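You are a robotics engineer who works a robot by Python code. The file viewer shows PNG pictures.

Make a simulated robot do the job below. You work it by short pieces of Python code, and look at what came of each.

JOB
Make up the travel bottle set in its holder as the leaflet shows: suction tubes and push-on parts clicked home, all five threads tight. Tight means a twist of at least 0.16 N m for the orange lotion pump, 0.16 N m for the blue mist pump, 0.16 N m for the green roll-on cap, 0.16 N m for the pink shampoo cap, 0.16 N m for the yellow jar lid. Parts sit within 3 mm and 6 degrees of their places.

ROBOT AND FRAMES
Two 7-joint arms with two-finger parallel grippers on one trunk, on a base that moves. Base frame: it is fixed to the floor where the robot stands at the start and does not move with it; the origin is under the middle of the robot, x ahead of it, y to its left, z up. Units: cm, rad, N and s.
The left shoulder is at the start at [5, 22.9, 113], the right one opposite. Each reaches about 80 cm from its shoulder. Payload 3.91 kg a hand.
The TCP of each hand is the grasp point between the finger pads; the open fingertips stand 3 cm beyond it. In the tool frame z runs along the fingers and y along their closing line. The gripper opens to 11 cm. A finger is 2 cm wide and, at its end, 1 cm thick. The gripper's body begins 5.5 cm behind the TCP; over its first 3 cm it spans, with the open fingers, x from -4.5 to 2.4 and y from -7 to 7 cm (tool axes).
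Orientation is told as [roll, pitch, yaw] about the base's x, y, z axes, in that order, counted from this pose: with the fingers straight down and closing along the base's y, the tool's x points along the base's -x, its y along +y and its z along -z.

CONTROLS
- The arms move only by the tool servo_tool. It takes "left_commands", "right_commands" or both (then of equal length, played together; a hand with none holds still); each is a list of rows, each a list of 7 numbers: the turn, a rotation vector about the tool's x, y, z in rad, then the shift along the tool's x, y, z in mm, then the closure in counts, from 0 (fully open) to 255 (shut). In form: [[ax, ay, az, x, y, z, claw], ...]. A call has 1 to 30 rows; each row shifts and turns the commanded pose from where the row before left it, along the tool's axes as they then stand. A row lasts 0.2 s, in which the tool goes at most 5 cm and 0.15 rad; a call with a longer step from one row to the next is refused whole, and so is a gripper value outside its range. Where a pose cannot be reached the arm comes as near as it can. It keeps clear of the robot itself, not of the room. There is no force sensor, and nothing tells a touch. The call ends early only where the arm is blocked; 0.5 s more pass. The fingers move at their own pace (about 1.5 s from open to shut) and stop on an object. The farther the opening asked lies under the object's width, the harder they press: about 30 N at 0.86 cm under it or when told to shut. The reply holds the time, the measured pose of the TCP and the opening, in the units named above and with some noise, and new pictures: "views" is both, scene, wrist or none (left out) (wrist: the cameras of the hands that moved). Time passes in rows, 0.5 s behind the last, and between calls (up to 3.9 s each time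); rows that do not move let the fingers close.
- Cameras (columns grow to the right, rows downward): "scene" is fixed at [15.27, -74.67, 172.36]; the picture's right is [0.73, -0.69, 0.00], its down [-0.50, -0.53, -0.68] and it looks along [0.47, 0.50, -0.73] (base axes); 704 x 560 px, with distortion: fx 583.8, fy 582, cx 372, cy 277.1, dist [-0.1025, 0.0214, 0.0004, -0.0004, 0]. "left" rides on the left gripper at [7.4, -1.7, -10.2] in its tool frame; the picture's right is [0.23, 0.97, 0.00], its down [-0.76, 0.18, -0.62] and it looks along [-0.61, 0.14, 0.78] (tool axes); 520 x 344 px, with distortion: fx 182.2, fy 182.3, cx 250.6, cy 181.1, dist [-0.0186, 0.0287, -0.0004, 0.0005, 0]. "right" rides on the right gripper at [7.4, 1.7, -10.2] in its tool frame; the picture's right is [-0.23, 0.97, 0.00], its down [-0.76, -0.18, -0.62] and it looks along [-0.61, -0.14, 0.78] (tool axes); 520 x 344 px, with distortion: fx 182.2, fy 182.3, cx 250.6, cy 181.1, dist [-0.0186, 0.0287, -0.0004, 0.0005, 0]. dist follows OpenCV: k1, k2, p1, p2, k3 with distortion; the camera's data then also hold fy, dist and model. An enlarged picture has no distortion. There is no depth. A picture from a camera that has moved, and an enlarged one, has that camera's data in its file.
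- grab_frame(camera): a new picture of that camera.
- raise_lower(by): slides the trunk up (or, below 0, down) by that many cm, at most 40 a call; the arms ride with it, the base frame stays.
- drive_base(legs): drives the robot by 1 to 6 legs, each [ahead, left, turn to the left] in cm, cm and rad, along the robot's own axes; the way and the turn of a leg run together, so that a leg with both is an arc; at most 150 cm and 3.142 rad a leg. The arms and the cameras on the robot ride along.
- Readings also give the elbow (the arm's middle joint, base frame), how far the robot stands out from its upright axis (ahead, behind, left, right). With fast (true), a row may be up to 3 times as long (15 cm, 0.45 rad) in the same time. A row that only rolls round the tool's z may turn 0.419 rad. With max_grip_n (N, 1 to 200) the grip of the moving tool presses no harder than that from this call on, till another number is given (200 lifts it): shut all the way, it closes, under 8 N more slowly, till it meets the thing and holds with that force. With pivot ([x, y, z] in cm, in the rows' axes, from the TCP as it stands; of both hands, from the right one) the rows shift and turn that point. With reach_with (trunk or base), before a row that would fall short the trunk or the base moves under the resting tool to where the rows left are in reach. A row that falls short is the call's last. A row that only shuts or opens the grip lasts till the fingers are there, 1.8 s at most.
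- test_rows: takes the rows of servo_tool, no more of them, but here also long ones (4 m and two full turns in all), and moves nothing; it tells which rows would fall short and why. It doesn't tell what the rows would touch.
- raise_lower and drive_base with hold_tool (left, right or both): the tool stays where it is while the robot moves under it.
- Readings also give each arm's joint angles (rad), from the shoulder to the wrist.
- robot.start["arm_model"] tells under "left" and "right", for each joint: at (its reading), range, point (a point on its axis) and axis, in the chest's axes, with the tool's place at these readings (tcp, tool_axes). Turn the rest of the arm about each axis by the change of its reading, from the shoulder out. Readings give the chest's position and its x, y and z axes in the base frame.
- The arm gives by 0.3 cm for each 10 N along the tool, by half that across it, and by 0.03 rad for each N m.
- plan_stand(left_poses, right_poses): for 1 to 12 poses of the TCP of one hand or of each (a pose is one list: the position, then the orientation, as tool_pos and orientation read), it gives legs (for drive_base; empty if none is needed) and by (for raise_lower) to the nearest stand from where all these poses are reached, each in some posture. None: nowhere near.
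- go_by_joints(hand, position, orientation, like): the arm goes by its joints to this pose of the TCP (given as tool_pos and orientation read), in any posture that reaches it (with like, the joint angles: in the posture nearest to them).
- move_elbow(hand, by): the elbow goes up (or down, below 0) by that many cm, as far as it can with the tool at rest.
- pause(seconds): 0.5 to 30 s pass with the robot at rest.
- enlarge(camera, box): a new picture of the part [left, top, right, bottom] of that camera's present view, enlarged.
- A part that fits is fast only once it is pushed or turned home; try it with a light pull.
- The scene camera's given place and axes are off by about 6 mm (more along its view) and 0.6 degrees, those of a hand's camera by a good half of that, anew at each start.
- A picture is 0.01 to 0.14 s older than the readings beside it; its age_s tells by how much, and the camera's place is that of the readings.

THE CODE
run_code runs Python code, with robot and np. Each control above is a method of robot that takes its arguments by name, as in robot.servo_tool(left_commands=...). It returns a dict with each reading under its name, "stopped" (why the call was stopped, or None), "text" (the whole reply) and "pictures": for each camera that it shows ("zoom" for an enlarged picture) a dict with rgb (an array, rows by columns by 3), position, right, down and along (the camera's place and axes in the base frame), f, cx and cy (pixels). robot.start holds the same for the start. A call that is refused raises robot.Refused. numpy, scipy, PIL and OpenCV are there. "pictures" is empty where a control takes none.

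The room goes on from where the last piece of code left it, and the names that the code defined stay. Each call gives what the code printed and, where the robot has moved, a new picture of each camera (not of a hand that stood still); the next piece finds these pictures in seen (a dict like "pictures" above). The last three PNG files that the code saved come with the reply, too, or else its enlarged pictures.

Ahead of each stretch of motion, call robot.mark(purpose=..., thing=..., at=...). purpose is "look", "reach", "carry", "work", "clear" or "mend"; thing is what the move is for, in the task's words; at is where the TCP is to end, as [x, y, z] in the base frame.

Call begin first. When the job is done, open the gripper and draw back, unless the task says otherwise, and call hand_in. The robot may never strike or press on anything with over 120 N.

Request:
begin()

```text
The code runs in /workdir/runs/start0.
time: 0.0
left_tool_pos: [37.89, 17.12, 109.89]
left_orientation: [0.0, -0.003, -0.001]
left_opening: 11.0
left_joint angles: [1.841, 0.791, -1.358, 1.97, -1.227, 1.861, -1.89]
left_elbow: [27.25, 43.9, 119.66]
right_tool_pos: [39.75, -12.41, 110.43]
right_orientation: [-0.001, 0.0, 0.0]
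right_opening: 11.01
right_joint angles: [1.735, 0.6, -1.227, 1.852, -1.304, 1.944, -1.815]
right_elbow: [31.17, -38.91, 117.95]
trunk travel left (down, up): [-35.0, 15.3]
robot x, y, heading: [-0.24, -0.08, 0.001]
stands out: [44.3, 29.5, 50.0, 45.5]
chest position: [-0.07, -0.1, 112.95]
chest axes: [[1.0, 0.0, 0.0], [0.0, 1.0, 0.0], [0.0, 0.0, 1.0]]
at 0 s; pictures: scene, right, left
```

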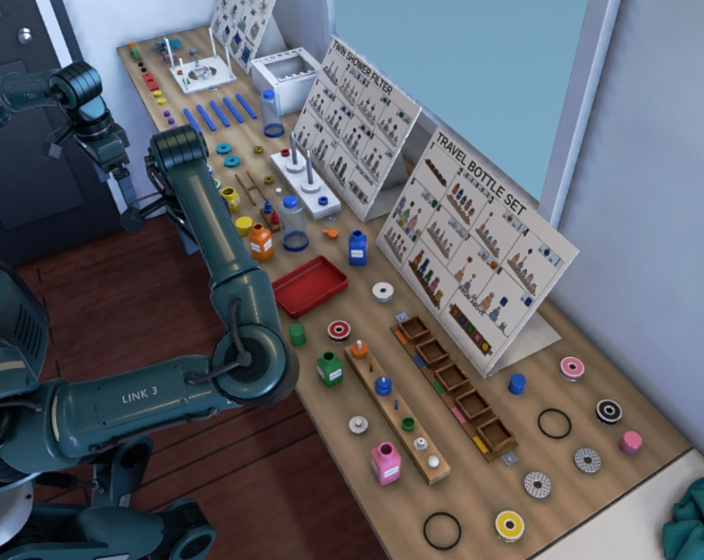

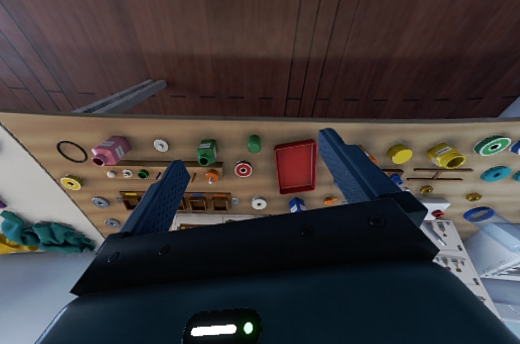

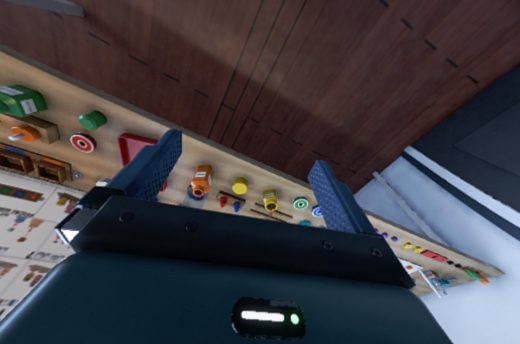

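```python
from PIL import Image
import os
print(os.getcwd())
print({k:(v if k not in('pictures','text') else '..') for k,v in robot.start.items()})
def zoom(cam, box, name):
    r=robot.enlarge(camera=cam, box=box)
    p=r['pictures']['zoom']
    Image.fromarray(p['rgb']).save(name)
    print(name,p['rgb'].shape,{k:v for k,v in p.items() if k!='rgb'})
    return p
z1=zoom('scene',[370,120,590,380],'z1.png')
z2=zoom('scene',[300,290,530,500],'z2.png')
z3=zoom('scene',[190,170,400,350],'z3.png')
```

```text
/workdir/runs/start0
{'stopped': None, 'text': '..', 'time': 0.0, 'left_tool_pos': [37.89, 17.12, 109.89], 'left_orientation': [0.0, -0.003, -0.001], 'left_opening': 11.0, 'left_joint angles': [1.841, 0.791, -1.358, 1.97, -1.227, 1.861, -1.89], 'left_elbow': [27.25, 43.9, 119.66], 'right_tool_pos': [39.75, -12.41, 110.43], 'right_orientation': [-0.001, 0.0, 0.0], 'right_opening': 11.01, 'right_joint angles': [1.735, 0.6, -1.227, 1.852, -1.304, 1.944, -1.815], 'right_elbow': [31.17, -38.91, 117.95], 'trunk travel left (down, up)': [-35.0, 15.3], 'robot x, y, heading': [-0.24, -0.08, 0.001], 'stands out': [44.3, 29.5, 50.0, 45.5], 'chest position': [-0.07, -0.1, 112.95], 'chest axes': [[1.0, 0.0, 0.0], [0.0, 1.0, 0.0], [0.0, 0.0, 1.0]], 'pictures': '..', 'arm_model': {'left': {'at': [1.84132, 0.79133, -1.35717, 1.971, -1.22644, 1.86, -1.89019], 'range': [[-1.15192, 2.96706], [-0.40143, 2.56563], [-2.56563, 2.56563], [0.03491, 2.51327], [-2.86234, 2.86234], [-2.00713, 2.00713], [-3.00197, 3.00197]], 'point': [[5.0, 16.46, 0.0], [5.0, 22.9, 0.0], [11.3, 29.51, 1.75], [27.23, 43.57, 6.6], [31.84, 35.62, 10.0], [37.98, 17.06, 15.83], [37.99, 17.05, 10.33]], 'axis': [[0.0, -1.0, 0.0], [-0.2672, 0.0, 0.9636], [-0.6774, -0.7112, -0.1879], [0.4064, -0.149, -0.9014], [-0.3008, 0.9098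, -0.286], [0.9493, 0.3144, 0.0016], [-0.0018, 0.0003, 1.0]], 'slides': [False, False, False, False, False, False, False], 'tcp': [38.01, 17.05, -3.17], 'tool_axes': [[-1.0, -0.0004, -0.0018], [-0.0004, 1.0, -0.0003], [0.0018, -0.0003, -1.0]]}, 'right': {'at': [1.73433, 0.60057, -1.22749, 1.85214, -1.30394, 1.94395, -1.81479], 'range': [[-1.15192, 2.96706], [-0.40143, 2.56563], [-2.56563, 2.56563], [0.03491, 2.51327], [-2.86234, 2.86234], [-2.00713, 2.00713], [-3.00197, 3.00197]], 'point': [[5.0, -16.46, 0.0], [5.0, -22.9, 0.0], [12.57, -28.16, 1.25], [31.17, -38.87, 5.0], [35.17, -30.85, 8.99], [39.77, -12.42, 16.44], [39.77, -12.42, 10.94]], 'axis': [[0.0, -1.0, 0.0], [0.1628, 0.0, -0.9867], [0.814, -0.5651, 0.1343], [-0.3409, -0.2777, 0.8981], [0.2258, 0.9032, 0.3649], [-0.9702, 0.2424, 0.0003], [-0.0001, 0.0004, -1.0]], 'slides': [False, False, False, False, False, False, False], 'tcp': [39.77, -12.41, -2.56], 'tool_axes': [[-1.0, 0.0009, 0.0001], [0.0009, 1.0, 0.0004], [-0.0001, 0.0004, -1.0]]}}}
z1.png (563, 704, 3) {'position': array([ 15.27, -74.67, 172.36]), 'right': array([ 0.7267, -0.687 ,  0.    ]), 'down': array([-0.5011, -0.5301, -0.6841]), 'along': array([ 0.4699,  0.4971, -0.7294]), 'f': 1234.9, 'cx': 118.1, 'cy': 341.0, 'age_s': 0.048}
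z2.png (563, 704, 3) {'position': array([ 15.27, -74.67, 172.36]), 'right': array([ 0.7267, -0.687 ,  0.    ]), 'down': array([-0.5011, -0.5301, -0.6841]), 'along': array([ 0.4699,  0.4971, -0.7294]), 'f': 1524.4, 'cx': 236.3, 'cy': -33.8, 'age_s': 0.048}
z3.png (563, 704, 3) {'position': array([ 15.27, -74.67, 172.36]), 'right': array([ 0.7267, -0.687 ,  0.    ]), 'down': array([-0.5011, -0.5301, -0.6841]), 'along': array([ 0.4699,  0.4971, -0.7294]), 'f': 1798.4, 'cx': 592.8, 'cy': 335.3, 'age_s': 0.048}
at 0 s; pictures: z1.png, z2.png, z3.png
```

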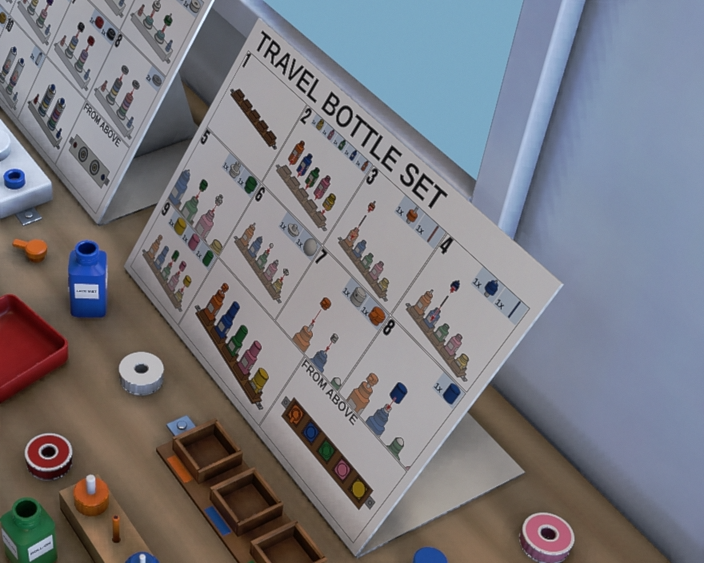

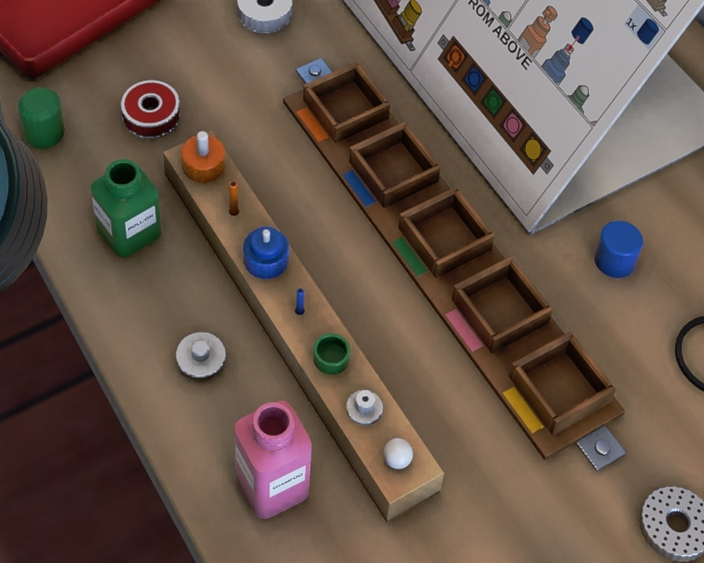

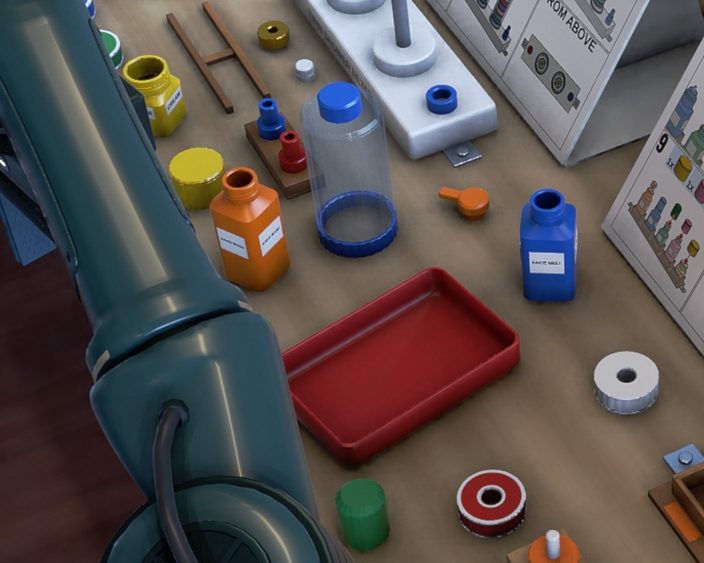

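```python
import cv2
def proj(p, X):
    X=np.atleast_2d(np.array(X,float))-p['position']
    x=X@p['right'];y=X@p['down'];z=X@p['along']
    return np.stack([p['f']*x/z+p['cx'],p['f']*y/z+p['cy']],-1)
def ray(p,u,v):
    d=p['along']+p['right']*(u-p['cx'])/p['f']+p['down']*(v-p['cy'])/p['f']
    return d/np.linalg.norm(d)
def onz(p,u,v,z):
    d=ray(p,u,v); t=(z-p['position'][2])/d[2]
    return p['position']+t*d
# leaflet corners in z1
corn=np.float32([[260,16],[563,285],[360,555],[125,268]])
W,H=1800,1400
Hm=cv2.getPerspectiveTransform(corn,np.float32([[0,0],[W,0],[W,H],[0,H]]))
out=np.zeros((H,W,3),np.uint8)
def K(p): return np.array([[p['f'],0,p['cx']],[0,p['f'],p['cy']],[0,0,1]])
for x0 in range(370,590,72):
    for y0 in range(120,380,60):
        p=robot.enlarge(camera='scene',box=[x0-5,y0-5,x0+90,y0+71])['pictures']['zoom']
        M=Hm@K(z1)@np.linalg.inv(K(p))
        w=cv2.warpPerspective(p['rgb'],M,(W,H),flags=cv2.INTER_CUBIC)
        m=cv2.warpPerspective(np.ones(p['rgb'].shape[:2],np.uint8),M,(W,H),flags=cv2.INTER_NEAREST)
        m=cv2.erode(m,np.ones((9,9),np.uint8))
        out[m>0]=w[m>0]
Image.fromarray(out).save('leaf.png')
Image.fromarray(out[80:560]).save('leaf1.png')
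Image.fromarray(out[500:1000]).save('leaf2.png')
```

```text
at 0 s; pictures: leaf.png, leaf1.png, leaf2.png
```

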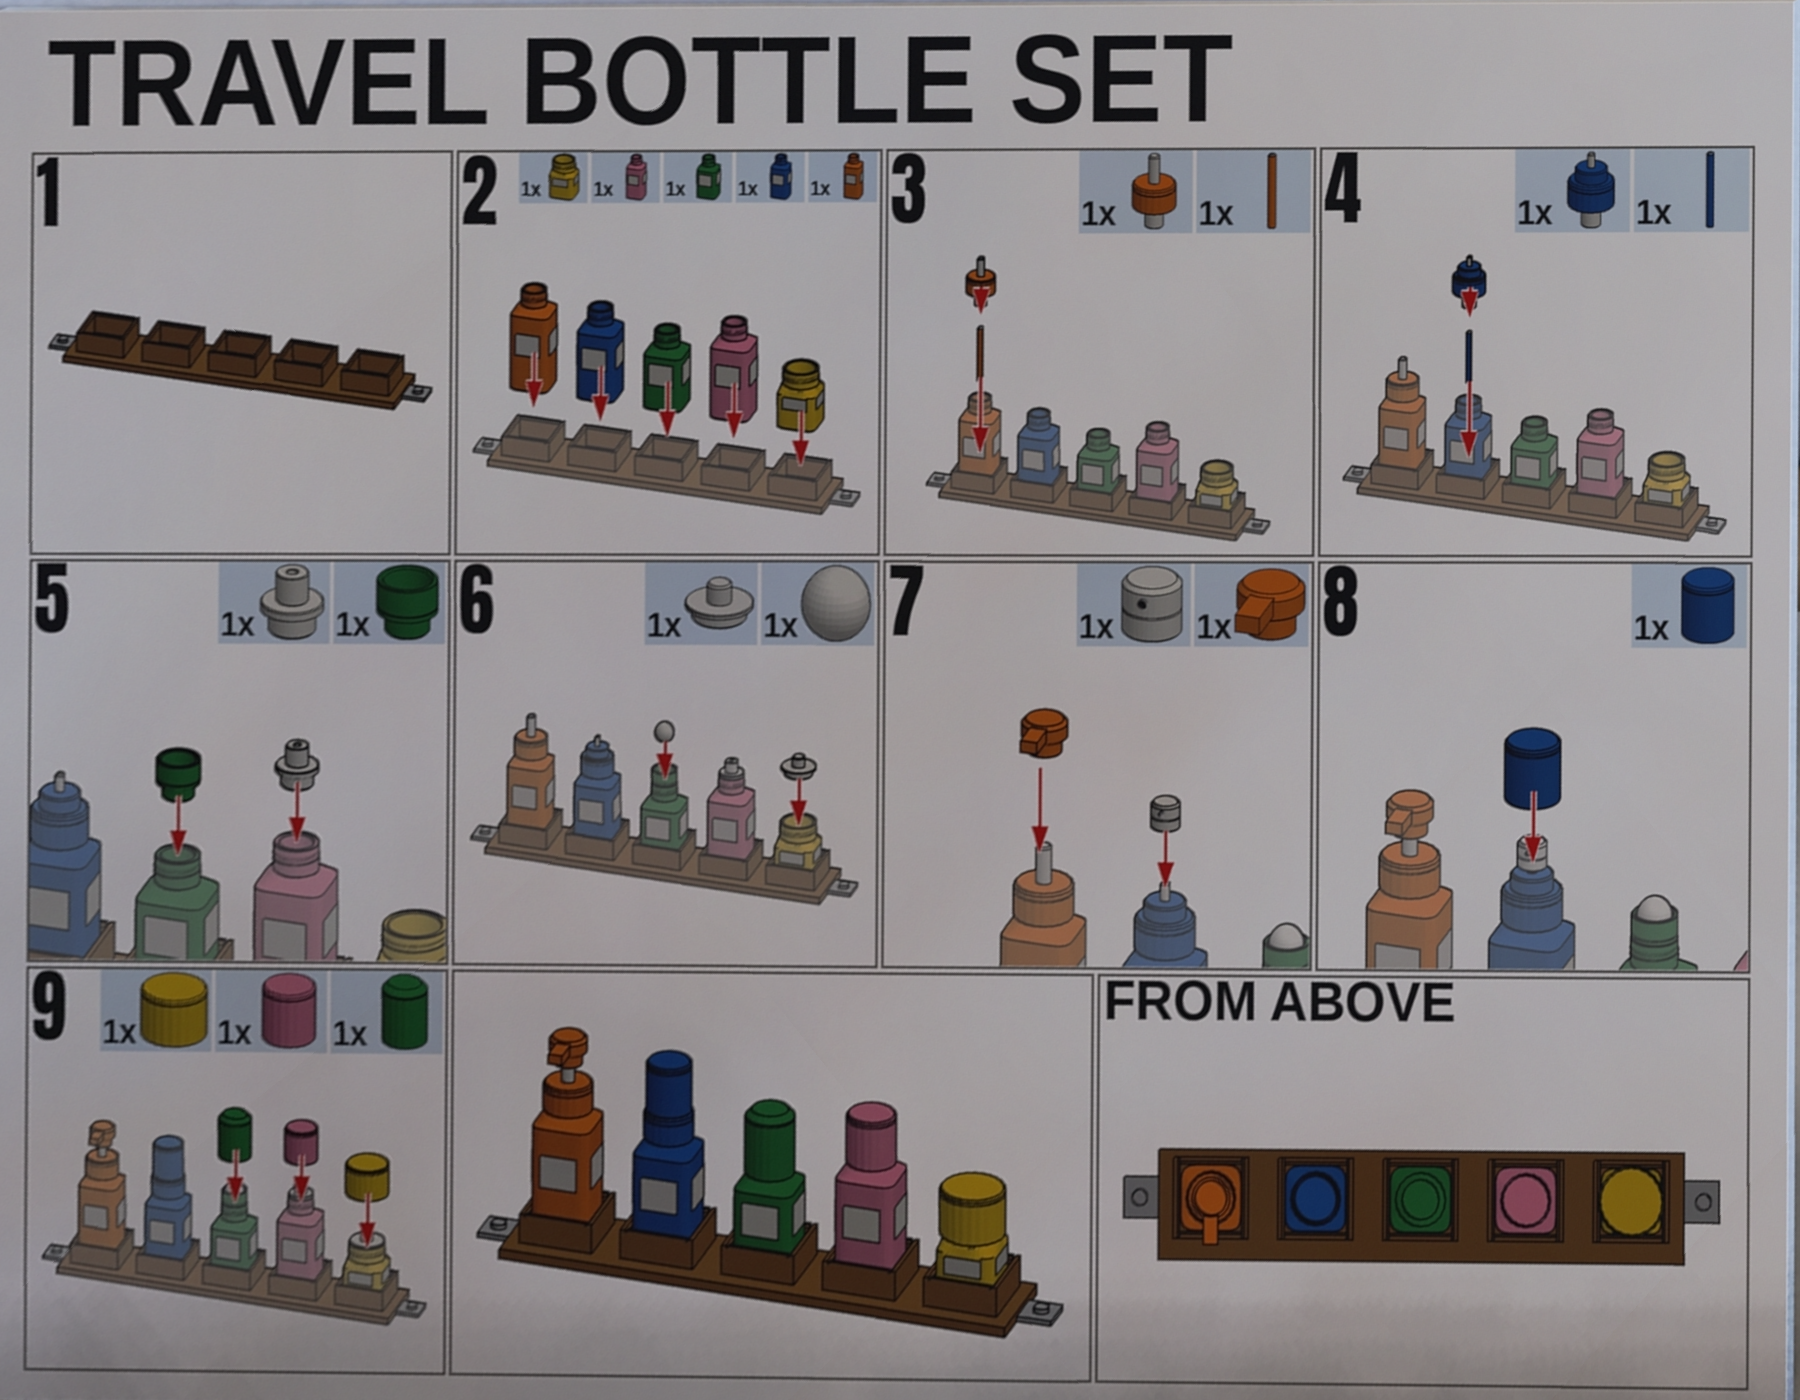

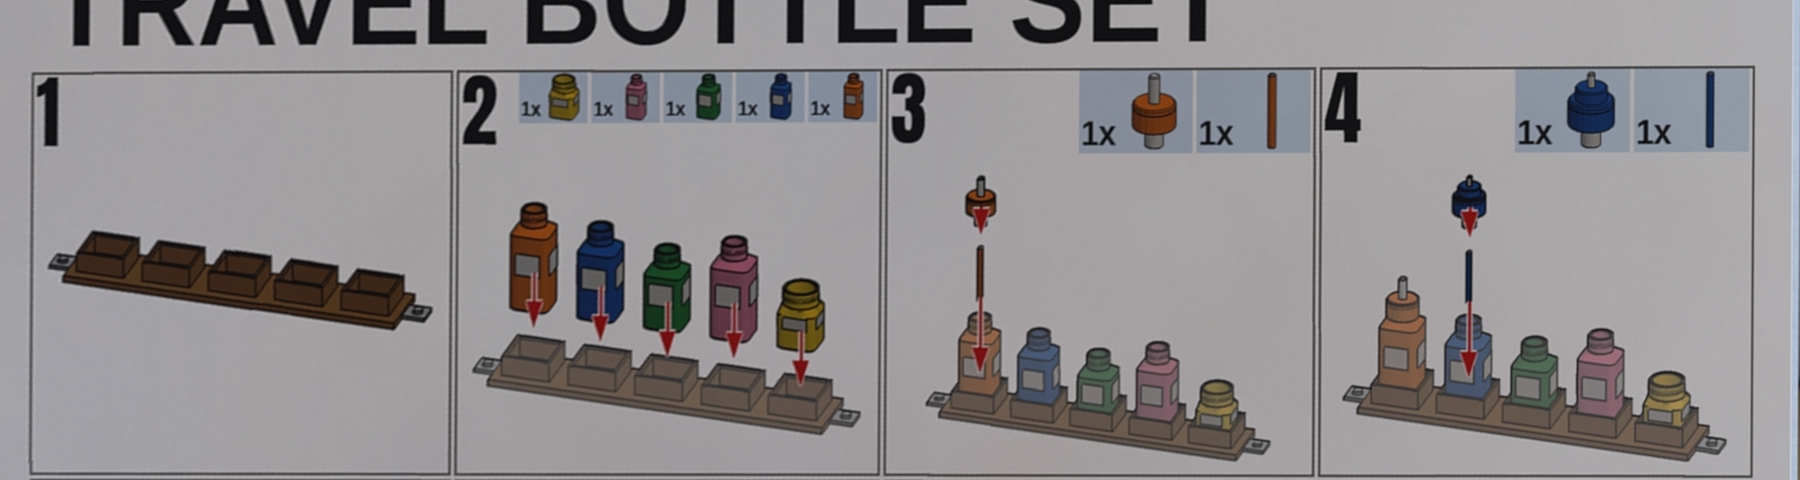

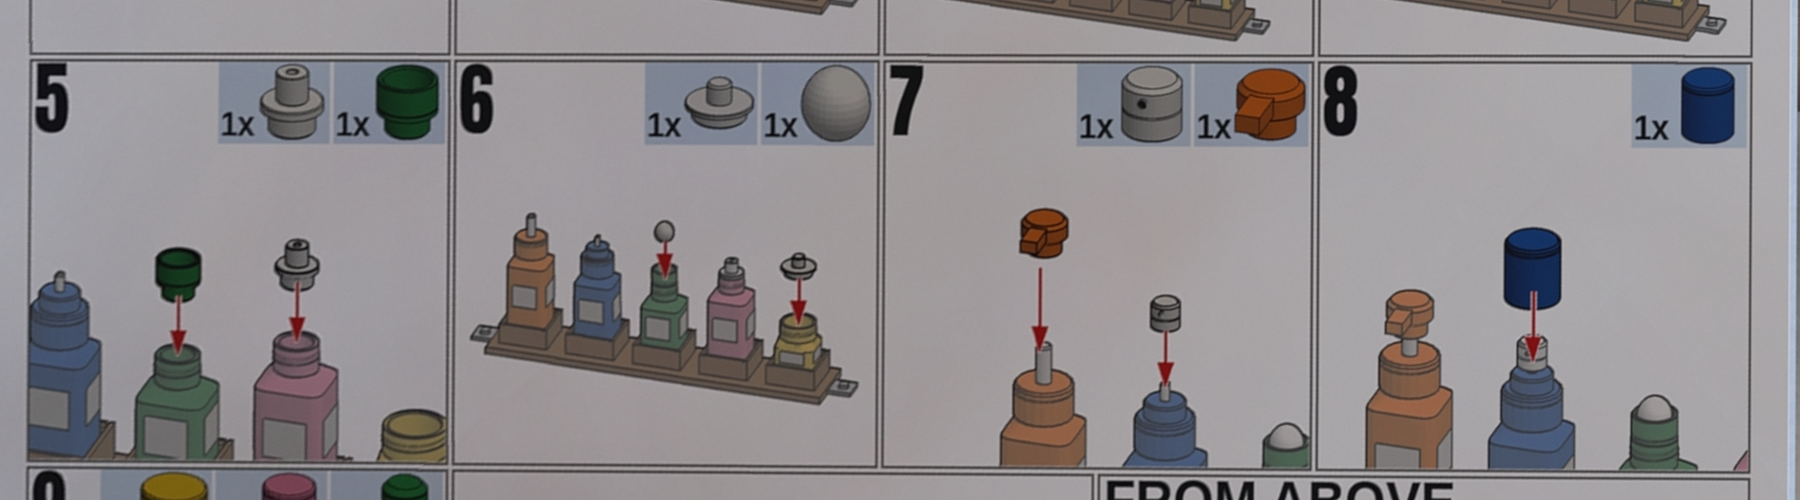

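```python
za=zoom('scene',[335,325,425,415],'za.png')
zb=zoom('scene',[365,400,465,495],'zb.png')
zc=zoom('scene',[385,305,475,400],'zc.png')
```

```text
za.png (563, 704, 3) {'position': array([ 15.27, -74.67, 172.36]), 'right': array([ 0.7267, -0.687 ,  0.    ]), 'down': array([-0.5011, -0.5301, -0.6841]), 'along': array([ 0.4699,  0.4971, -0.7294]), 'f': 3605.7, 'cx': 302.0, 'cy': -296.7, 'age_s': 0.048}
zb.png (563, 704, 3) {'position': array([ 15.27, -74.67, 172.36]), 'right': array([ 0.7267, -0.687 ,  0.    ]), 'down': array([-0.5011, -0.5301, -0.6841]), 'along': array([ 0.4699,  0.4971, -0.7294]), 'f': 3338.0, 'cx': 101.5, 'cy': -707.9, 'age_s': 0.048}
zc.png (563, 704, 3) {'position': array([ 15.27, -74.67, 172.36]), 'right': array([ 0.7267, -0.687 ,  0.    ]), 'down': array([-0.5011, -0.5301, -0.6841]), 'along': array([ 0.4699,  0.4971, -0.7294]), 'f': 3416.3, 'cx': 10.1, 'cy': -163.9, 'age_s': 0.048}
at 0 s; pictures: za.png, zb.png, zc.png
```

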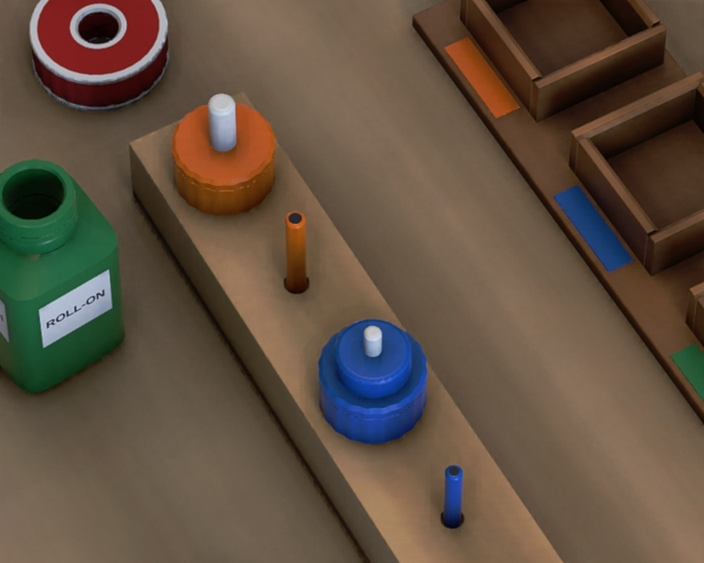

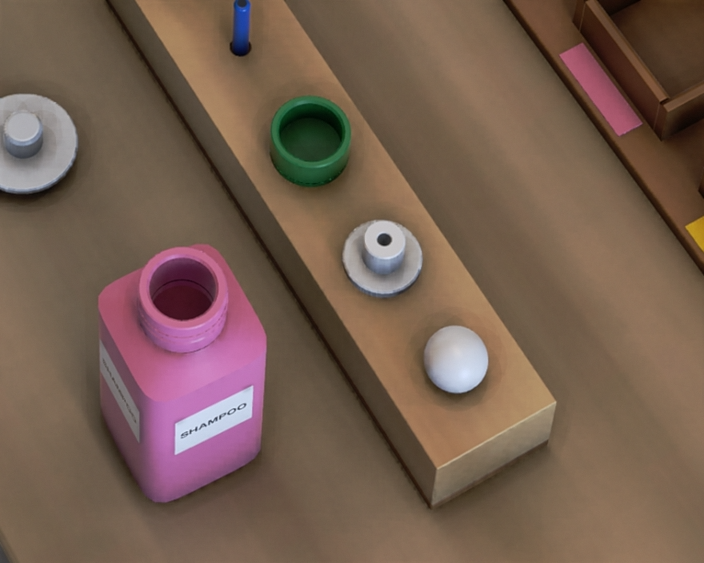

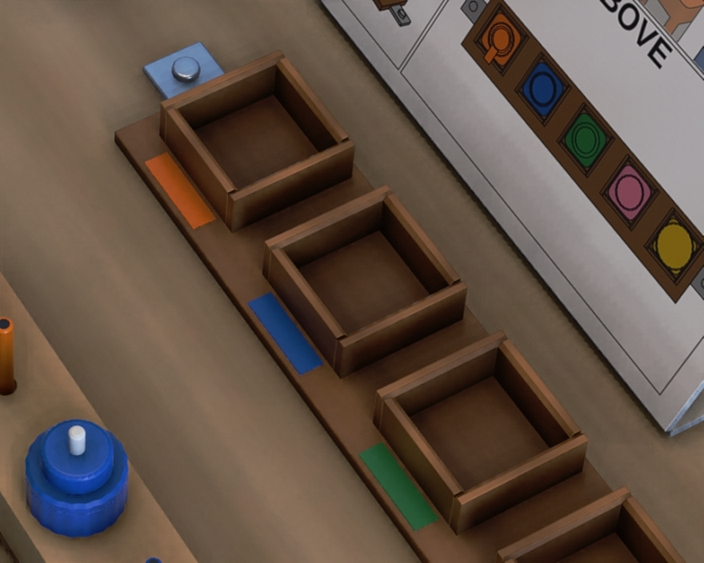

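```python
zr1=zoom('right',[50,110,230,230],'zr1.png')
zr2=zoom('right',[180,110,360,230],'zr2.png')
zr3=zoom('right',[340,110,520,230],'zr3.png')
```

```text
zr1.png (347, 520, 3) {'position': array([ 32.33, -10.65, 120.65]), 'right': array([ 2.288e-01,  9.734e-01, -1.000e-04]), 'down': array([ 0.7614, -0.1788,  0.623 ]), 'along': array([ 0.6065, -0.1426, -0.7822]), 'f': 524.9, 'cx': 573.8, 'cy': 205.1, 'age_s': 0.056}
zr2.png (347, 520, 3) {'position': array([ 32.33, -10.65, 120.65]), 'right': array([ 2.288e-01,  9.734e-01, -1.000e-04]), 'down': array([ 0.7614, -0.1788,  0.623 ]), 'along': array([ 0.6065, -0.1426, -0.7822]), 'f': 525.1, 'cx': 204.0, 'cy': 205.3, 'age_s': 0.056}
zr3.png (347, 520, 3) {'position': array([ 32.33, -10.65, 120.65]), 'right': array([ 2.288e-01,  9.734e-01, -1.000e-04]), 'down': array([ 0.7614, -0.1788,  0.623 ]), 'along': array([ 0.6065, -0.1426, -0.7822]), 'f': 525.8, 'cx': -232.1, 'cy': 205.2, 'age_s': 0.056}
at 0 s; pictures: zr1.png, zr2.png, zr3.png
```

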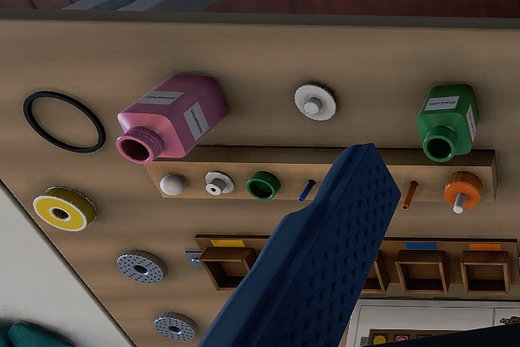

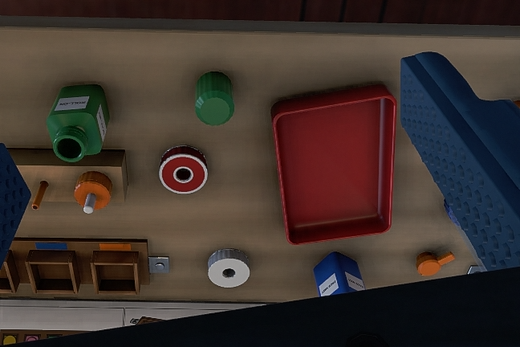

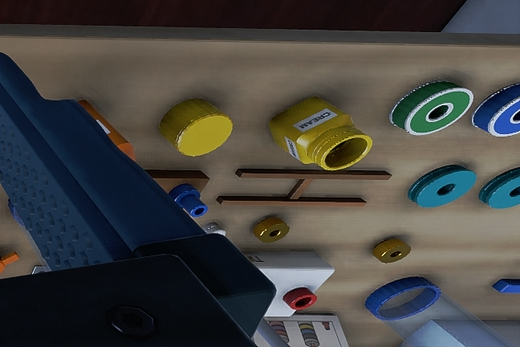

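```python
np.set_printoptions(precision=2,suppress=True,linewidth=160)
def tri(*obs):
    A=np.zeros((3,3));b=np.zeros(3)
    for p,u,v in obs:
        d=ray(p,u,v);M=np.eye(3)-np.outer(d,d);A+=M;b+=M@p['position']
    X=np.linalg.solve(A,b)
    res=[np.linalg.norm(np.cross(X-p['position'],ray(p,u,v))) for p,u,v in obs]
    return X,np.array(res)
print('orange stem',tri((za,221,102),(zr2,88,209)))
print('green neck',tri((za,33,192),(zr2,68,148)))
print('red spool',tri((za,98,25),(zr2,183,174)))
print('pink neck',tri((zb,183,286),(zr1,134,149)))
print('ball',tri((zb,456,358),(zr1,173,184)))
print('orange tube',tri((za,295,218),(zr2,35,207)))
print('orange label',tri((zc,181,190),(zr2,115,246)))
print('blue label',tri((zc,284,334),(zr2,52,245)))
print('bolt',tri((zc,186,67),(zr2,160,265)))
print('yellow neck',tri((z3,146,69),(zr3,346,152)))
print('yellow lid',tri((z3,196,165),(zr3,204,135)))
print('white spool',tri((z3,626,375),(zr2,229,272)))
print('green cap',tri((z3,361,496),(zr2,214,108)))
print('orange head',tri((z3,474,198),(zr2,428,266)))
zl1=zoom('left',[160,150,340,240],'zl1.png')
zd=zoom('scene',[490,340,660,470],'zd.png')
ze=zoom('scene',[255,160,375,270],'ze.png')
```

```text
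orange stem (array([ 57.37, -26.42,  86.51]), array([0.33, 0.33]))
green neck (array([ 50.95, -25.43,  87.21]), array([0.32, 0.32]))
red spool (array([ 58.99, -18.76,  81.65]), array([0.33, 0.33]))
pink neck (array([ 45.17, -45.88,  88.92]), array([0.35, 0.35]))
ball (array([ 51.05, -50.91,  83.78]), array([0.36, 0.36]))
orange tube (array([ 56.26, -30.79,  86.29]), array([0.29, 0.29]))
orange label (array([ 66.91, -28.15,  80.7 ]), array([0.36, 0.36]))
blue label (array([ 65.23, -34.49,  80.7 ]), array([0.32, 0.32]))
bolt (array([ 70.94, -24.44,  80.44]), array([0.39, 0.39]))
yellow neck (array([66.78, 31.07, 83.36]), array([0., 0.]))
yellow lid (array([63.96, 20.71, 81.46]), array([0.16, 0.16]))
white spool (array([ 72.56, -17.21,  81.48]), array([0.33, 0.33]))
green cap (array([ 52.11, -14.38,  83.6 ]), array([0.35, 0.35]))
orange head (array([77.05,  3.67, 80.95]), array([0.33, 0.33]))
zl1.png (347, 520, 3) {'position': array([ 30.66,  15.33, 120.  ]), 'right': array([-0.23,  0.97,  0.  ]), 'down': array([0.76, 0.18, 0.62]), 'along': array([ 0.61,  0.14, -0.78]), 'f': 524.8, 'cx': 261.8, 'cy': 133.0, 'age_s': 0.036}
zd.png (563, 704, 3) {'position': array([ 15.27, -74.67, 172.36]), 'right': array([ 0.73, -0.69,  0.  ]), 'down': array([-0.5 , -0.53, -0.68]), 'along': array([ 0.47,  0.5 , -0.73]), 'f': 2280.6, 'cx': -463.5, 'cy': -234.3, 'age_s': 0.048}
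ze.png (563, 704, 3) {'position': array([ 15.27, -74.67, 172.36]), 'right': array([ 0.73, -0.69,  0.  ]), 'down': array([-0.5 , -0.53, -0.68]), 'along': array([ 0.47,  0.5 , -0.73]), 'f': 2953.6, 'cx': 642.6, 'cy': 599.2, 'age_s': 0.048}
at 0 s; pictures: zl1.png, zd.png, ze.png
```

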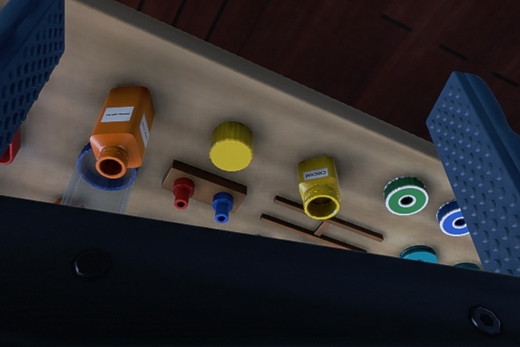

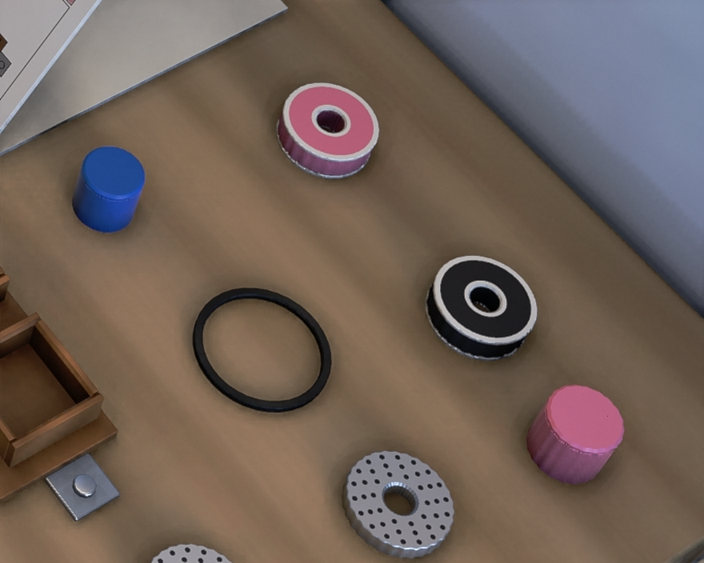

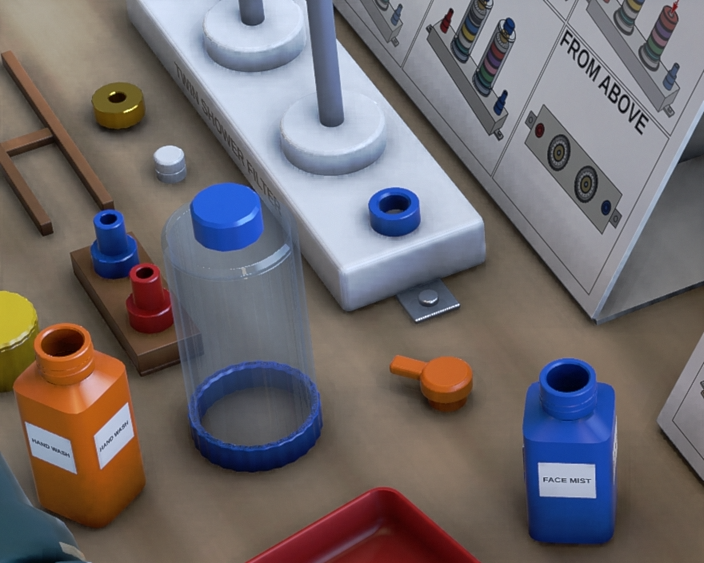

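```python
np.set_printoptions(precision=4,suppress=True,linewidth=160)
for i in range(5):
    r=robot.grab_frame(camera='right')
    p=r['pictures']['right']
    print([k for k in r.keys()] if i==0 else '',p['position'],p['along'],p['right'])
print(r['text'])
print({k:v for k,v in p.items() if k!='rgb'})
zf=zoom('scene',[0,240,400,560],'zf.png')
zg=zoom('right',[0,0,300,200],'zg.png')
zh=zoom('scene',[0,0,350,280],'zh.png')
```

```text
['stopped', 'text', 'taken', 'pictures'] [ 32.33 -10.65 120.65] [ 0.6065 -0.1426 -0.7822] [ 0.2288  0.9734 -0.0001]
 [ 32.33 -10.65 120.65] [ 0.6065 -0.1426 -0.7822] [ 0.2288  0.9734 -0.0001]
 [ 32.33 -10.65 120.65] [ 0.6065 -0.1426 -0.7822] [ 0.2288  0.9734 -0.0001]
 [ 32.33 -10.65 120.65] [ 0.6065 -0.1426 -0.7822] [ 0.2288  0.9734 -0.0001]
 [ 32.33 -10.65 120.65] [ 0.6065 -0.1426 -0.7822] [ 0.2288  0.9734 -0.0001]
taken
{'position': array([ 32.33, -10.65, 120.65]), 'right': array([ 0.2288,  0.9734, -0.0001]), 'down': array([ 0.7614, -0.1788,  0.623 ]), 'along': array([ 0.6065, -0.1426, -0.7822]), 'f': 182.2, 'cx': 250.6, 'cy': 181.1, 'fy': 182.3, 'dist': array([-0.0186,  0.0287, -0.0004,  0.0005,  0.    ]), 'model': 'radial', 'age_s': 0.056}
zf.png (563, 704, 3) {'position': array([ 15.27, -74.67, 172.36]), 'right': array([ 0.7267, -0.687 ,  0.    ]), 'down': array([-0.5011, -0.5301, -0.6841]), 'along': array([ 0.4699,  0.4971, -0.7294]), 'f': 963.2, 'cx': 655.3, 'cy': 64.1, 'age_s': 0.048}
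zg.png (347, 520, 3) {'position': array([ 32.33, -10.65, 120.65]), 'right': array([ 0.2288,  0.9734, -0.0001]), 'down': array([ 0.7614, -0.1788,  0.623 ]), 'along': array([ 0.6065, -0.1426, -0.7822]), 'f': 319.6, 'cx': 425.5, 'cy': 313.3, 'age_s': 0.056}
zh.png (563, 704, 3) {'position': array([ 15.27, -74.67, 172.36]), 'right': array([ 0.7267, -0.687 ,  0.    ]), 'down': array([-0.5011, -0.5301, -0.6841]), 'along': array([ 0.4699,  0.4971, -0.7294]), 'f': 1097.2, 'cx': 745.3, 'cy': 557.6, 'age_s': 0.048}
at 0 s; pictures: zf.png, zg.png, zh.png
```

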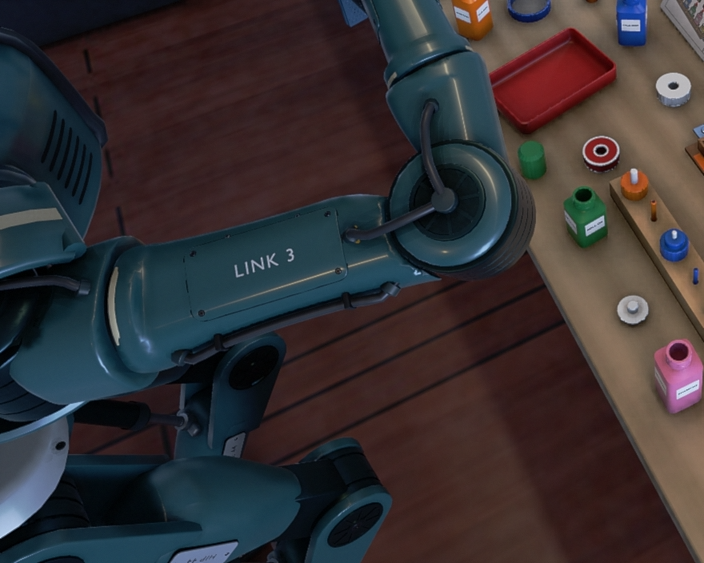

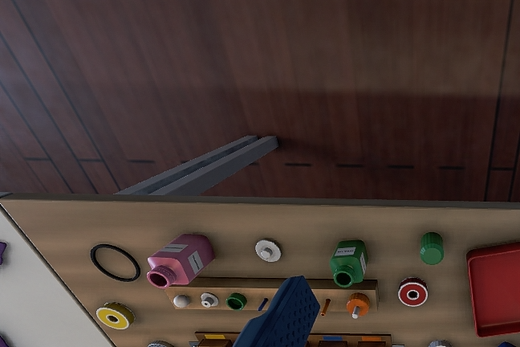

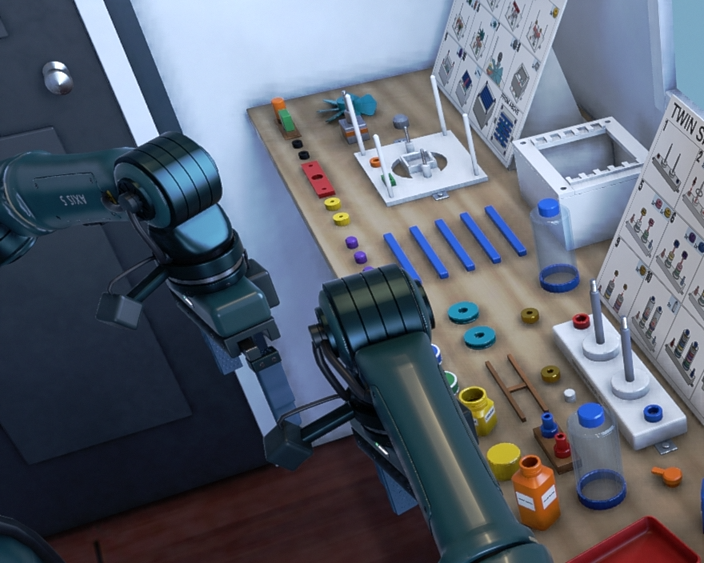

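```python
lib = r'''
import numpy as np, cv2
from PIL import Image, ImageDraw
from scipy.spatial.transform import Rotation as Rot
from scipy.optimize import least_squares
from scipy.ndimage import map_coordinates, gaussian_filter
R0=np.diag([-1.,1.,-1.])
def ori2R(o): return Rot.from_euler('xyz',o).as_matrix()@R0
def R2ori(R): return Rot.from_matrix(R@R0.T).as_euler('xyz')
def rv(v): return Rot.from_rotvec(v).as_matrix()
def Rz(a): return rv([0,0,a])
CAL={'scene':np.zeros(6),'left':np.zeros(6),'right':np.zeros(6)}
def nomR(p):
    M=np.stack([p['right'],p['down'],p['along']],1)
    U,_,Vt=np.linalg.svd(M); return U@Vt
def pose(p,cal=None):
    c=(CAL if cal is None else cal)[p['cam']]
    R=nomR(p)
    return R@rv(c[3:]), p['position']+R@c[:3]
def proj(p,X,cal=None):
    R,t=pose(p,cal)
    Y=(np.atleast_2d(np.array(X,float))-t)@R
    x=Y[:,0]/Y[:,2];y=Y[:,1]/Y[:,2]
    if 'dist' in p:
        k1,k2,p1,p2,k3=p['dist'];r2=x*x+y*y;k=1+k1*r2+k2*r2*r2
        x,y=x*k+2*p1*x*y+p2*(r2+2*x*x), y*k+p1*(r2+2*y*y)+2*p2*x*y
    return np.stack([p['f']*x+p['cx'],p.get('fy',p['f'])*y+p['cy']],-1)
def ray(p,u,v,cal=None):
    R,t=pose(p,cal)
    if 'dist' in p:
        Km=np.array([[p['f'],0,p['cx']],[0,p['fy'],p['cy']],[0,0,1]])
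        x,y=cv2.undistortPoints(np.array([[[u,v]]],float),Km,np.array(p['dist']))[0,0]
    else: x,y=(u-p['cx'])/p['f'],(v-p['cy'])/p['f']
    d=R@np.array([x,y,1.]); return t,d/np.linalg.norm(d)
def onz(p,u,v,z):
    t,d=ray(p,u,v); return t+d*(z-t[2])/d[2]
def onplane(p,u,v,P0,n):
    t,d=ray(p,u,v); return t+d*(np.dot(np.array(P0)-t,n))/np.dot(d,n)
def tri(*obs):
    A=np.zeros((3,3));b=np.zeros(3);rs=[ray(*o) for o in obs]
    for t,d in rs:
        M=np.eye(3)-np.outer(d,d);A+=M;b+=M@t
    X=np.linalg.solve(A,b)
    return X,np.array([np.linalg.norm(np.cross(X-t,d)) for t,d in rs])
def zoom(cam,box,name=None):
    p=dict(robot.enlarge(camera=cam,box=[int(round(b)) for b in box])['pictures']['zoom']);p['cam']=cam
    if name: Image.fromarray(p['rgb']).save(name)
    return p
def frame(cam):
    p=dict(robot.grab_frame(camera=cam)['pictures'][cam]);p['cam']=cam;return p
def look(cam,X,half,name=None,fr=None):
    fr=fr or frame(cam); R,t=pose(fr)
    X=np.array(X,float); d=(X-t)@R[:,2]
    u,v=proj(fr,X)[0]; H,W=fr['rgb'].shape[:2]
    h=max(half*fr['f']/d,H/12+1); w=h*W/H
    h=min(h,H/2); w=min(w,W/2)
    u=min(max(u,w),W-w); v=min(max(v,h),H-h)
    return zoom(cam,[u-w,v-h,u+w,v+h],name)
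def sheet(ims,name,cols=2,scale=1):
    ims=[i['rgb'] if isinstance(i,dict) else i for i in ims]
    h=max(i.shape[0] for i in ims);w=max(i.shape[1] for i in ims)
    rows=(len(ims)+cols-1)//cols
    o=np.zeros((rows*h,cols*w,3),np.uint8)
    for k,i in enumerate(ims): o[k//cols*h:k//cols*h+i.shape[0],k%cols*w:k%cols*w+i.shape[1]]=i
    if scale!=1:o=cv2.resize(o,None,fx=scale,fy=scale,interpolation=cv2.INTER_CUBIC)
    Image.fromarray(o).save(name)
def circ(c,r,n=72,a0=0,a1=2*np.pi):
    a=np.linspace(a0,a1,n,endpoint=False)
    return np.array(c,float)+r*np.stack([np.cos(a),np.sin(a),0*a],1)
def over(p,curves,S=1,col=(0,255,0),gamma=1.0,dots=True):
    im=p['rgb']
    if gamma!=1: im=(255*(im/255.)**gamma).astype(np.uint8)
    im=cv2.resize(im,None,fx=S,fy=S,interpolation=cv2.INTER_CUBIC) if S!=1 else im.copy()
    for c in curves:
        uv=(proj(p,c)+0.5)*S-0.5
        for u,v in uv:
            if 0<=u<im.shape[1]-1 and 0<=v<im.shape[0]-1:
                if len(uv)==1: cv2.drawMarker(im,(int(round(u)),int(round(v))),(255,0,0),cv2.MARKER_CROSS,9,1)
                else: im[int(round(v)),int(round(u))]=col
    return im
def seg(a,b,n=30): return np.linspace(np.array(a,float),np.array(b,float),n)
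def ortho(p,c,half,z,ppcm=20,ang=0.,gamma=1.0):
    # picture up = direction ang (base x turned by ang); picture right = -y
    hx,hy=(half,half) if np.isscalar(half) else half
    a=np.arange(-hx,hx,1/ppcm);b=np.arange(-hy,hy,1/ppcm)
    A,B=np.meshgrid(-a,-b,indexing='ij')
    P=np.stack([A.ravel(),B.ravel(),0*A.ravel()],1)@Rz(ang).T+np.array([c[0],c[1],z])
    uv=proj(p,P).astype(np.float32).reshape(len(a),len(b),2)
    im=cv2.remap(p['rgb'],uv[...,0],uv[...,1],cv2.INTER_CUBIC)
    if gamma!=1: im=(255*(im/255.)**gamma).astype(np.uint8)
    return im
'''
open('lib.py','w').write(lib); exec(lib)
for p,c in [(z1,'scene'),(z2,'scene'),(z3,'scene'),(za,'scene'),(zb,'scene'),(zc,'scene'),(zd,'scene'),(ze,'scene'),(zf,'scene'),(zh,'scene'),(zr1,'right'),(zr2,'right'),(zr3,'right'),(zg,'right'),(zl1,'left')]: p['cam']=c
zl2=zoom('left',[0,70,150,170],'zl2.png')
zi=zoom('scene',[190,120,300,240],'zi.png')
zj=zoom('scene',[410,440,620,560],'zj.png')
```

```text
at 0 s; pictures: zl2.png, zi.png, zj.png
```

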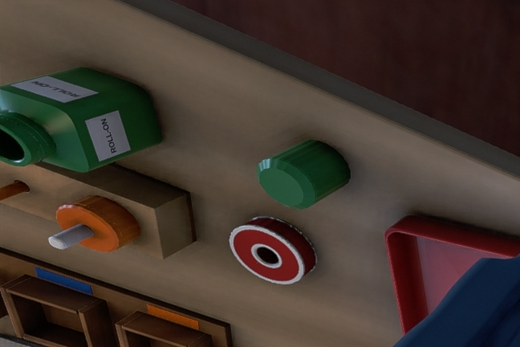

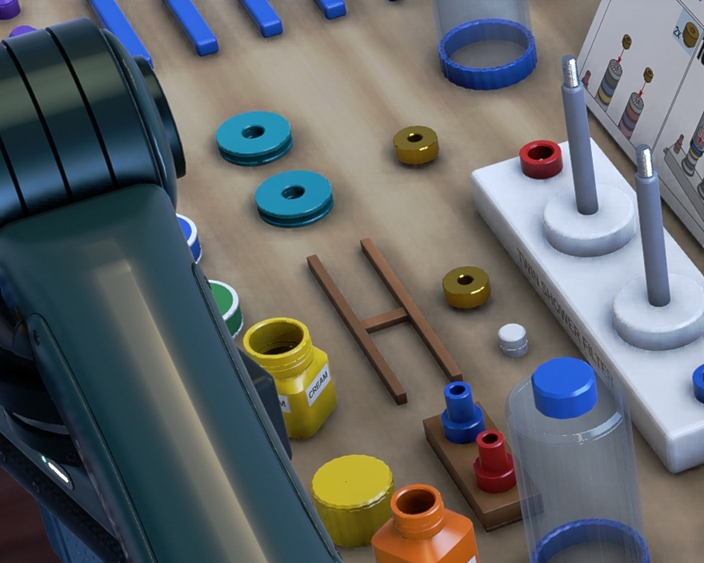

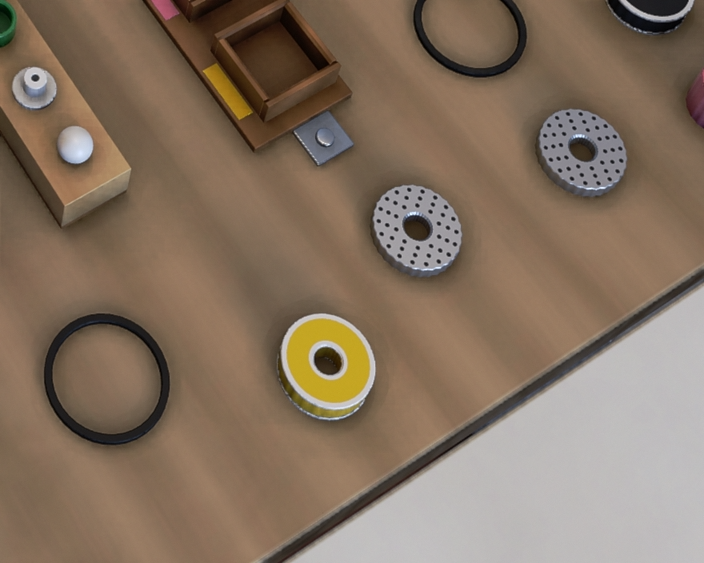

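```python
OBS={
'ostem':[(za,221,102),(zr2,88,209),(zl2,54,242)],
'gneck':[(za,33,192),(zr2,68,148)],
'redsp':[(za,98,25),(zr2,183,174),(zl2,267,256)],
'pneck':[(zb,183,286),(zr1,134,149)],
'ball':[(zb,456,358),(zr1,173,184)],
'nozzle':[(zb,384,240),(zr1,212,188)],
'otube':[(za,295,218),(zr2,35,207)],
'olabel':[(zc,181,190),(zr2,115,246),(zl2,173,317)],
'blabel':[(zc,284,334),(zr2,52,245),(zl2,64,282)],
'ylabel':[(zj,228,91),(zr1,227,243)],
'yneck':[(zi,275,338),(zr3,346,152),(zl1,323,206)],
'ylid':[(zi,352,480),(zr3,204,135),(zl1,231,154)],
'whsp':[(z3,626,375),(zr2,229,272)],
'gcap':[(z3,361,496),(zr2,214,108),(zl2,281,187)],
'oneck':[(ze,63,342),(zl1,111,166)],
'bnip':[(ze,108,218),(zr3,199,210),(zl1,222,218)],
'rnip':[(ze,145,272),(zl1,181,203)],
'ysp':[(zj,327,361),(zr1,60,213)],
'sieve1':[(zj,417,226),(zr1,140,268)],
'sieve2':[(zj,582,149),(zr1,174,329)],
'teal1':[(zi,293,192),(zr3,446,189)],
'brass1':[(zi,466,280),(zr3,272,232)],
'brass2':[(zi,416,139),(zr3,394,253)],
'redring':[(zi,541,152),(zr3,303,300)],
'gsp':[(zr3,437,113),(zl1,406,200)],
'oring':[(zj,107,379),(zr1,64,121)],
'btube':[(za,453,470),(zr1,302,198)],
}
LEVEL=[('redsp','ysp'),('redsp','gsp'),('olabel','blabel'),('olabel','ylabel'),('sieve1','sieve2'),('brass1','brass2'),('bnip','rnip')]
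def ba(OBS,LEVEL,verbose=True):
    names=list(OBS);cams=['scene','left','right']
    x0=np.concatenate([np.concatenate([CAL[c] for c in cams])]+[tri(*OBS[n])[0] for n in names])
    pri=np.concatenate([[.5,.5,.8,.008,.008,.008],[.25]*3+[.005]*3,[.25]*3+[.005]*3])
    def f(x):
        cal={c:x[6*i:6*i+6] for i,c in enumerate(cams)};P=x[18:].reshape(-1,3);r=[x[:18]/pri]
        for n,X in zip(names,P):
            for p,u,v in OBS[n]: r.append((proj(p,X,cal)[0]-[u,v])/1.0)
        for a,b in LEVEL: r.append([(P[names.index(a),2]-P[names.index(b),2])/0.03])
        return np.concatenate(r)
    s=least_squares(f,x0,loss='soft_l1')
    for i,c in enumerate(cams): CAL[c]=s.x[6*i:6*i+6]
    P=dict(zip(names,s.x[18:].reshape(-1,3)))
    if verbose:
        print(CAL, 'rms',np.sqrt(np.mean(s.fun**2)))
        for n in names: print(n,P[n].round(2),[ (proj(p,P[n])[0]-[u,v]).round(1).tolist() for p,u,v in OBS[n]])
    return P
P=ba(OBS,LEVEL)
```

```text
{'scene': array([ 0.0389,  0.1091, -0.0312, -0.002 , -0.0042,  0.0039]), 'left': array([-0.0104, -0.0156, -0.1961,  0.0004, -0.0058, -0.0008]), 'right': array([ 0.0855,  0.0154,  0.1577, -0.0017,  0.0011, -0.0001])} rms 0.38646543859326216
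ostem [ 57.09 -26.27  86.55] [[-0.3, 0.4], [-0.1, 0.1], [-0.0, 1.5]]
gneck [ 50.72 -25.28  87.22] [[0.0, -0.1], [-0.1, -0.2]]
redsp [ 58.69 -18.61  81.72] [[0.1, -0.0], [0.5, -0.3], [-0.2, -0.1]]
pneck [ 45.02 -45.73  88.78] [[-0.0, 0.0], [0.0, 0.1]]
ball [ 50.89 -50.74  83.64] [[0.0, -0.0], [-0.0, -0.1]]
nozzle [ 51.76 -47.11  84.28] [[-0.1, 0.1], [0.1, 0.4]]
otube [ 56.   -30.63  86.26] [[0.1, -0.2], [-0.2, -0.8]]
olabel [ 66.57 -28.    80.78] [[-0.1, 0.3], [0.1, 0.2], [0.1, 0.6]]
blabel [ 64.89 -34.33  80.78] [[0.1, -0.7], [-0.7, -0.2], [-0.1, -0.7]]
ylabel [ 60.05 -53.54  80.79] [[0.2, 0.2], [0.7, -0.5]]
yneck [65.11 29.01 85.22] [[0.2, -0.6], [0.0, -0.7], [-0.3, -0.5]]
ylid [62.83 19.53 82.82] [[-0.0, 0.3], [0.2, 0.0], [-0.0, 0.5]]
whsp [ 72.08 -17.13  81.7 ] [[-0.0, 0.1], [0.1, 0.2]]
gcap [ 51.83 -14.33  83.84] [[0.1, -0.5], [-0.3, 1.1], [0.3, -1.7]]
oneck [60.85  9.69 89.03] [[-0.0, 0.0], [0.0, 0.1]]
bnip [70.01 20.06 84.3 ] [[0.1, 0.1], [0.2, 0.4], [0.0, -0.3]]
rnip [68.94 15.78 84.3 ] [[-0.1, 0.2], [0.0, 0.6]]
ysp [ 52.3  -65.72  81.72] [[0.2, -0.3], [-0.3, -0.6]]
sieve1 [ 61.08 -64.72  81.06] [[-0.2, 0.2], [0.1, 0.8]]
sieve2 [ 70.6  -68.17  81.06] [[0.1, -0.1], [-0.1, -0.4]]
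teal1 [75.77 44.56 81.09] [[-0.3, -0.5], [-0.6, -0.2]]
brass1 [77.79 30.45 81.39] [[0.3, 0.7], [1.1, 0.4]]
brass2 [83.79 43.55 81.38] [[-0.3, -0.2], [-0.4, 0.1]]
redring [86.5  34.59 83.62] [[0.1, 0.2], [0.2, 0.1]]
gsp [65.81 38.62 81.72] [[-0.2, -0.1], [0.2, 0.1]]
oring [ 44.56 -58.88  80.34] [[-0.2, 0.2], [0.1, 0.5]]
btube [ 53.82 -39.26  85.35] [[-0.0, 0.0], [0.0, 0.0]]
at 0 s; pictures: none, as the robot has not moved
```

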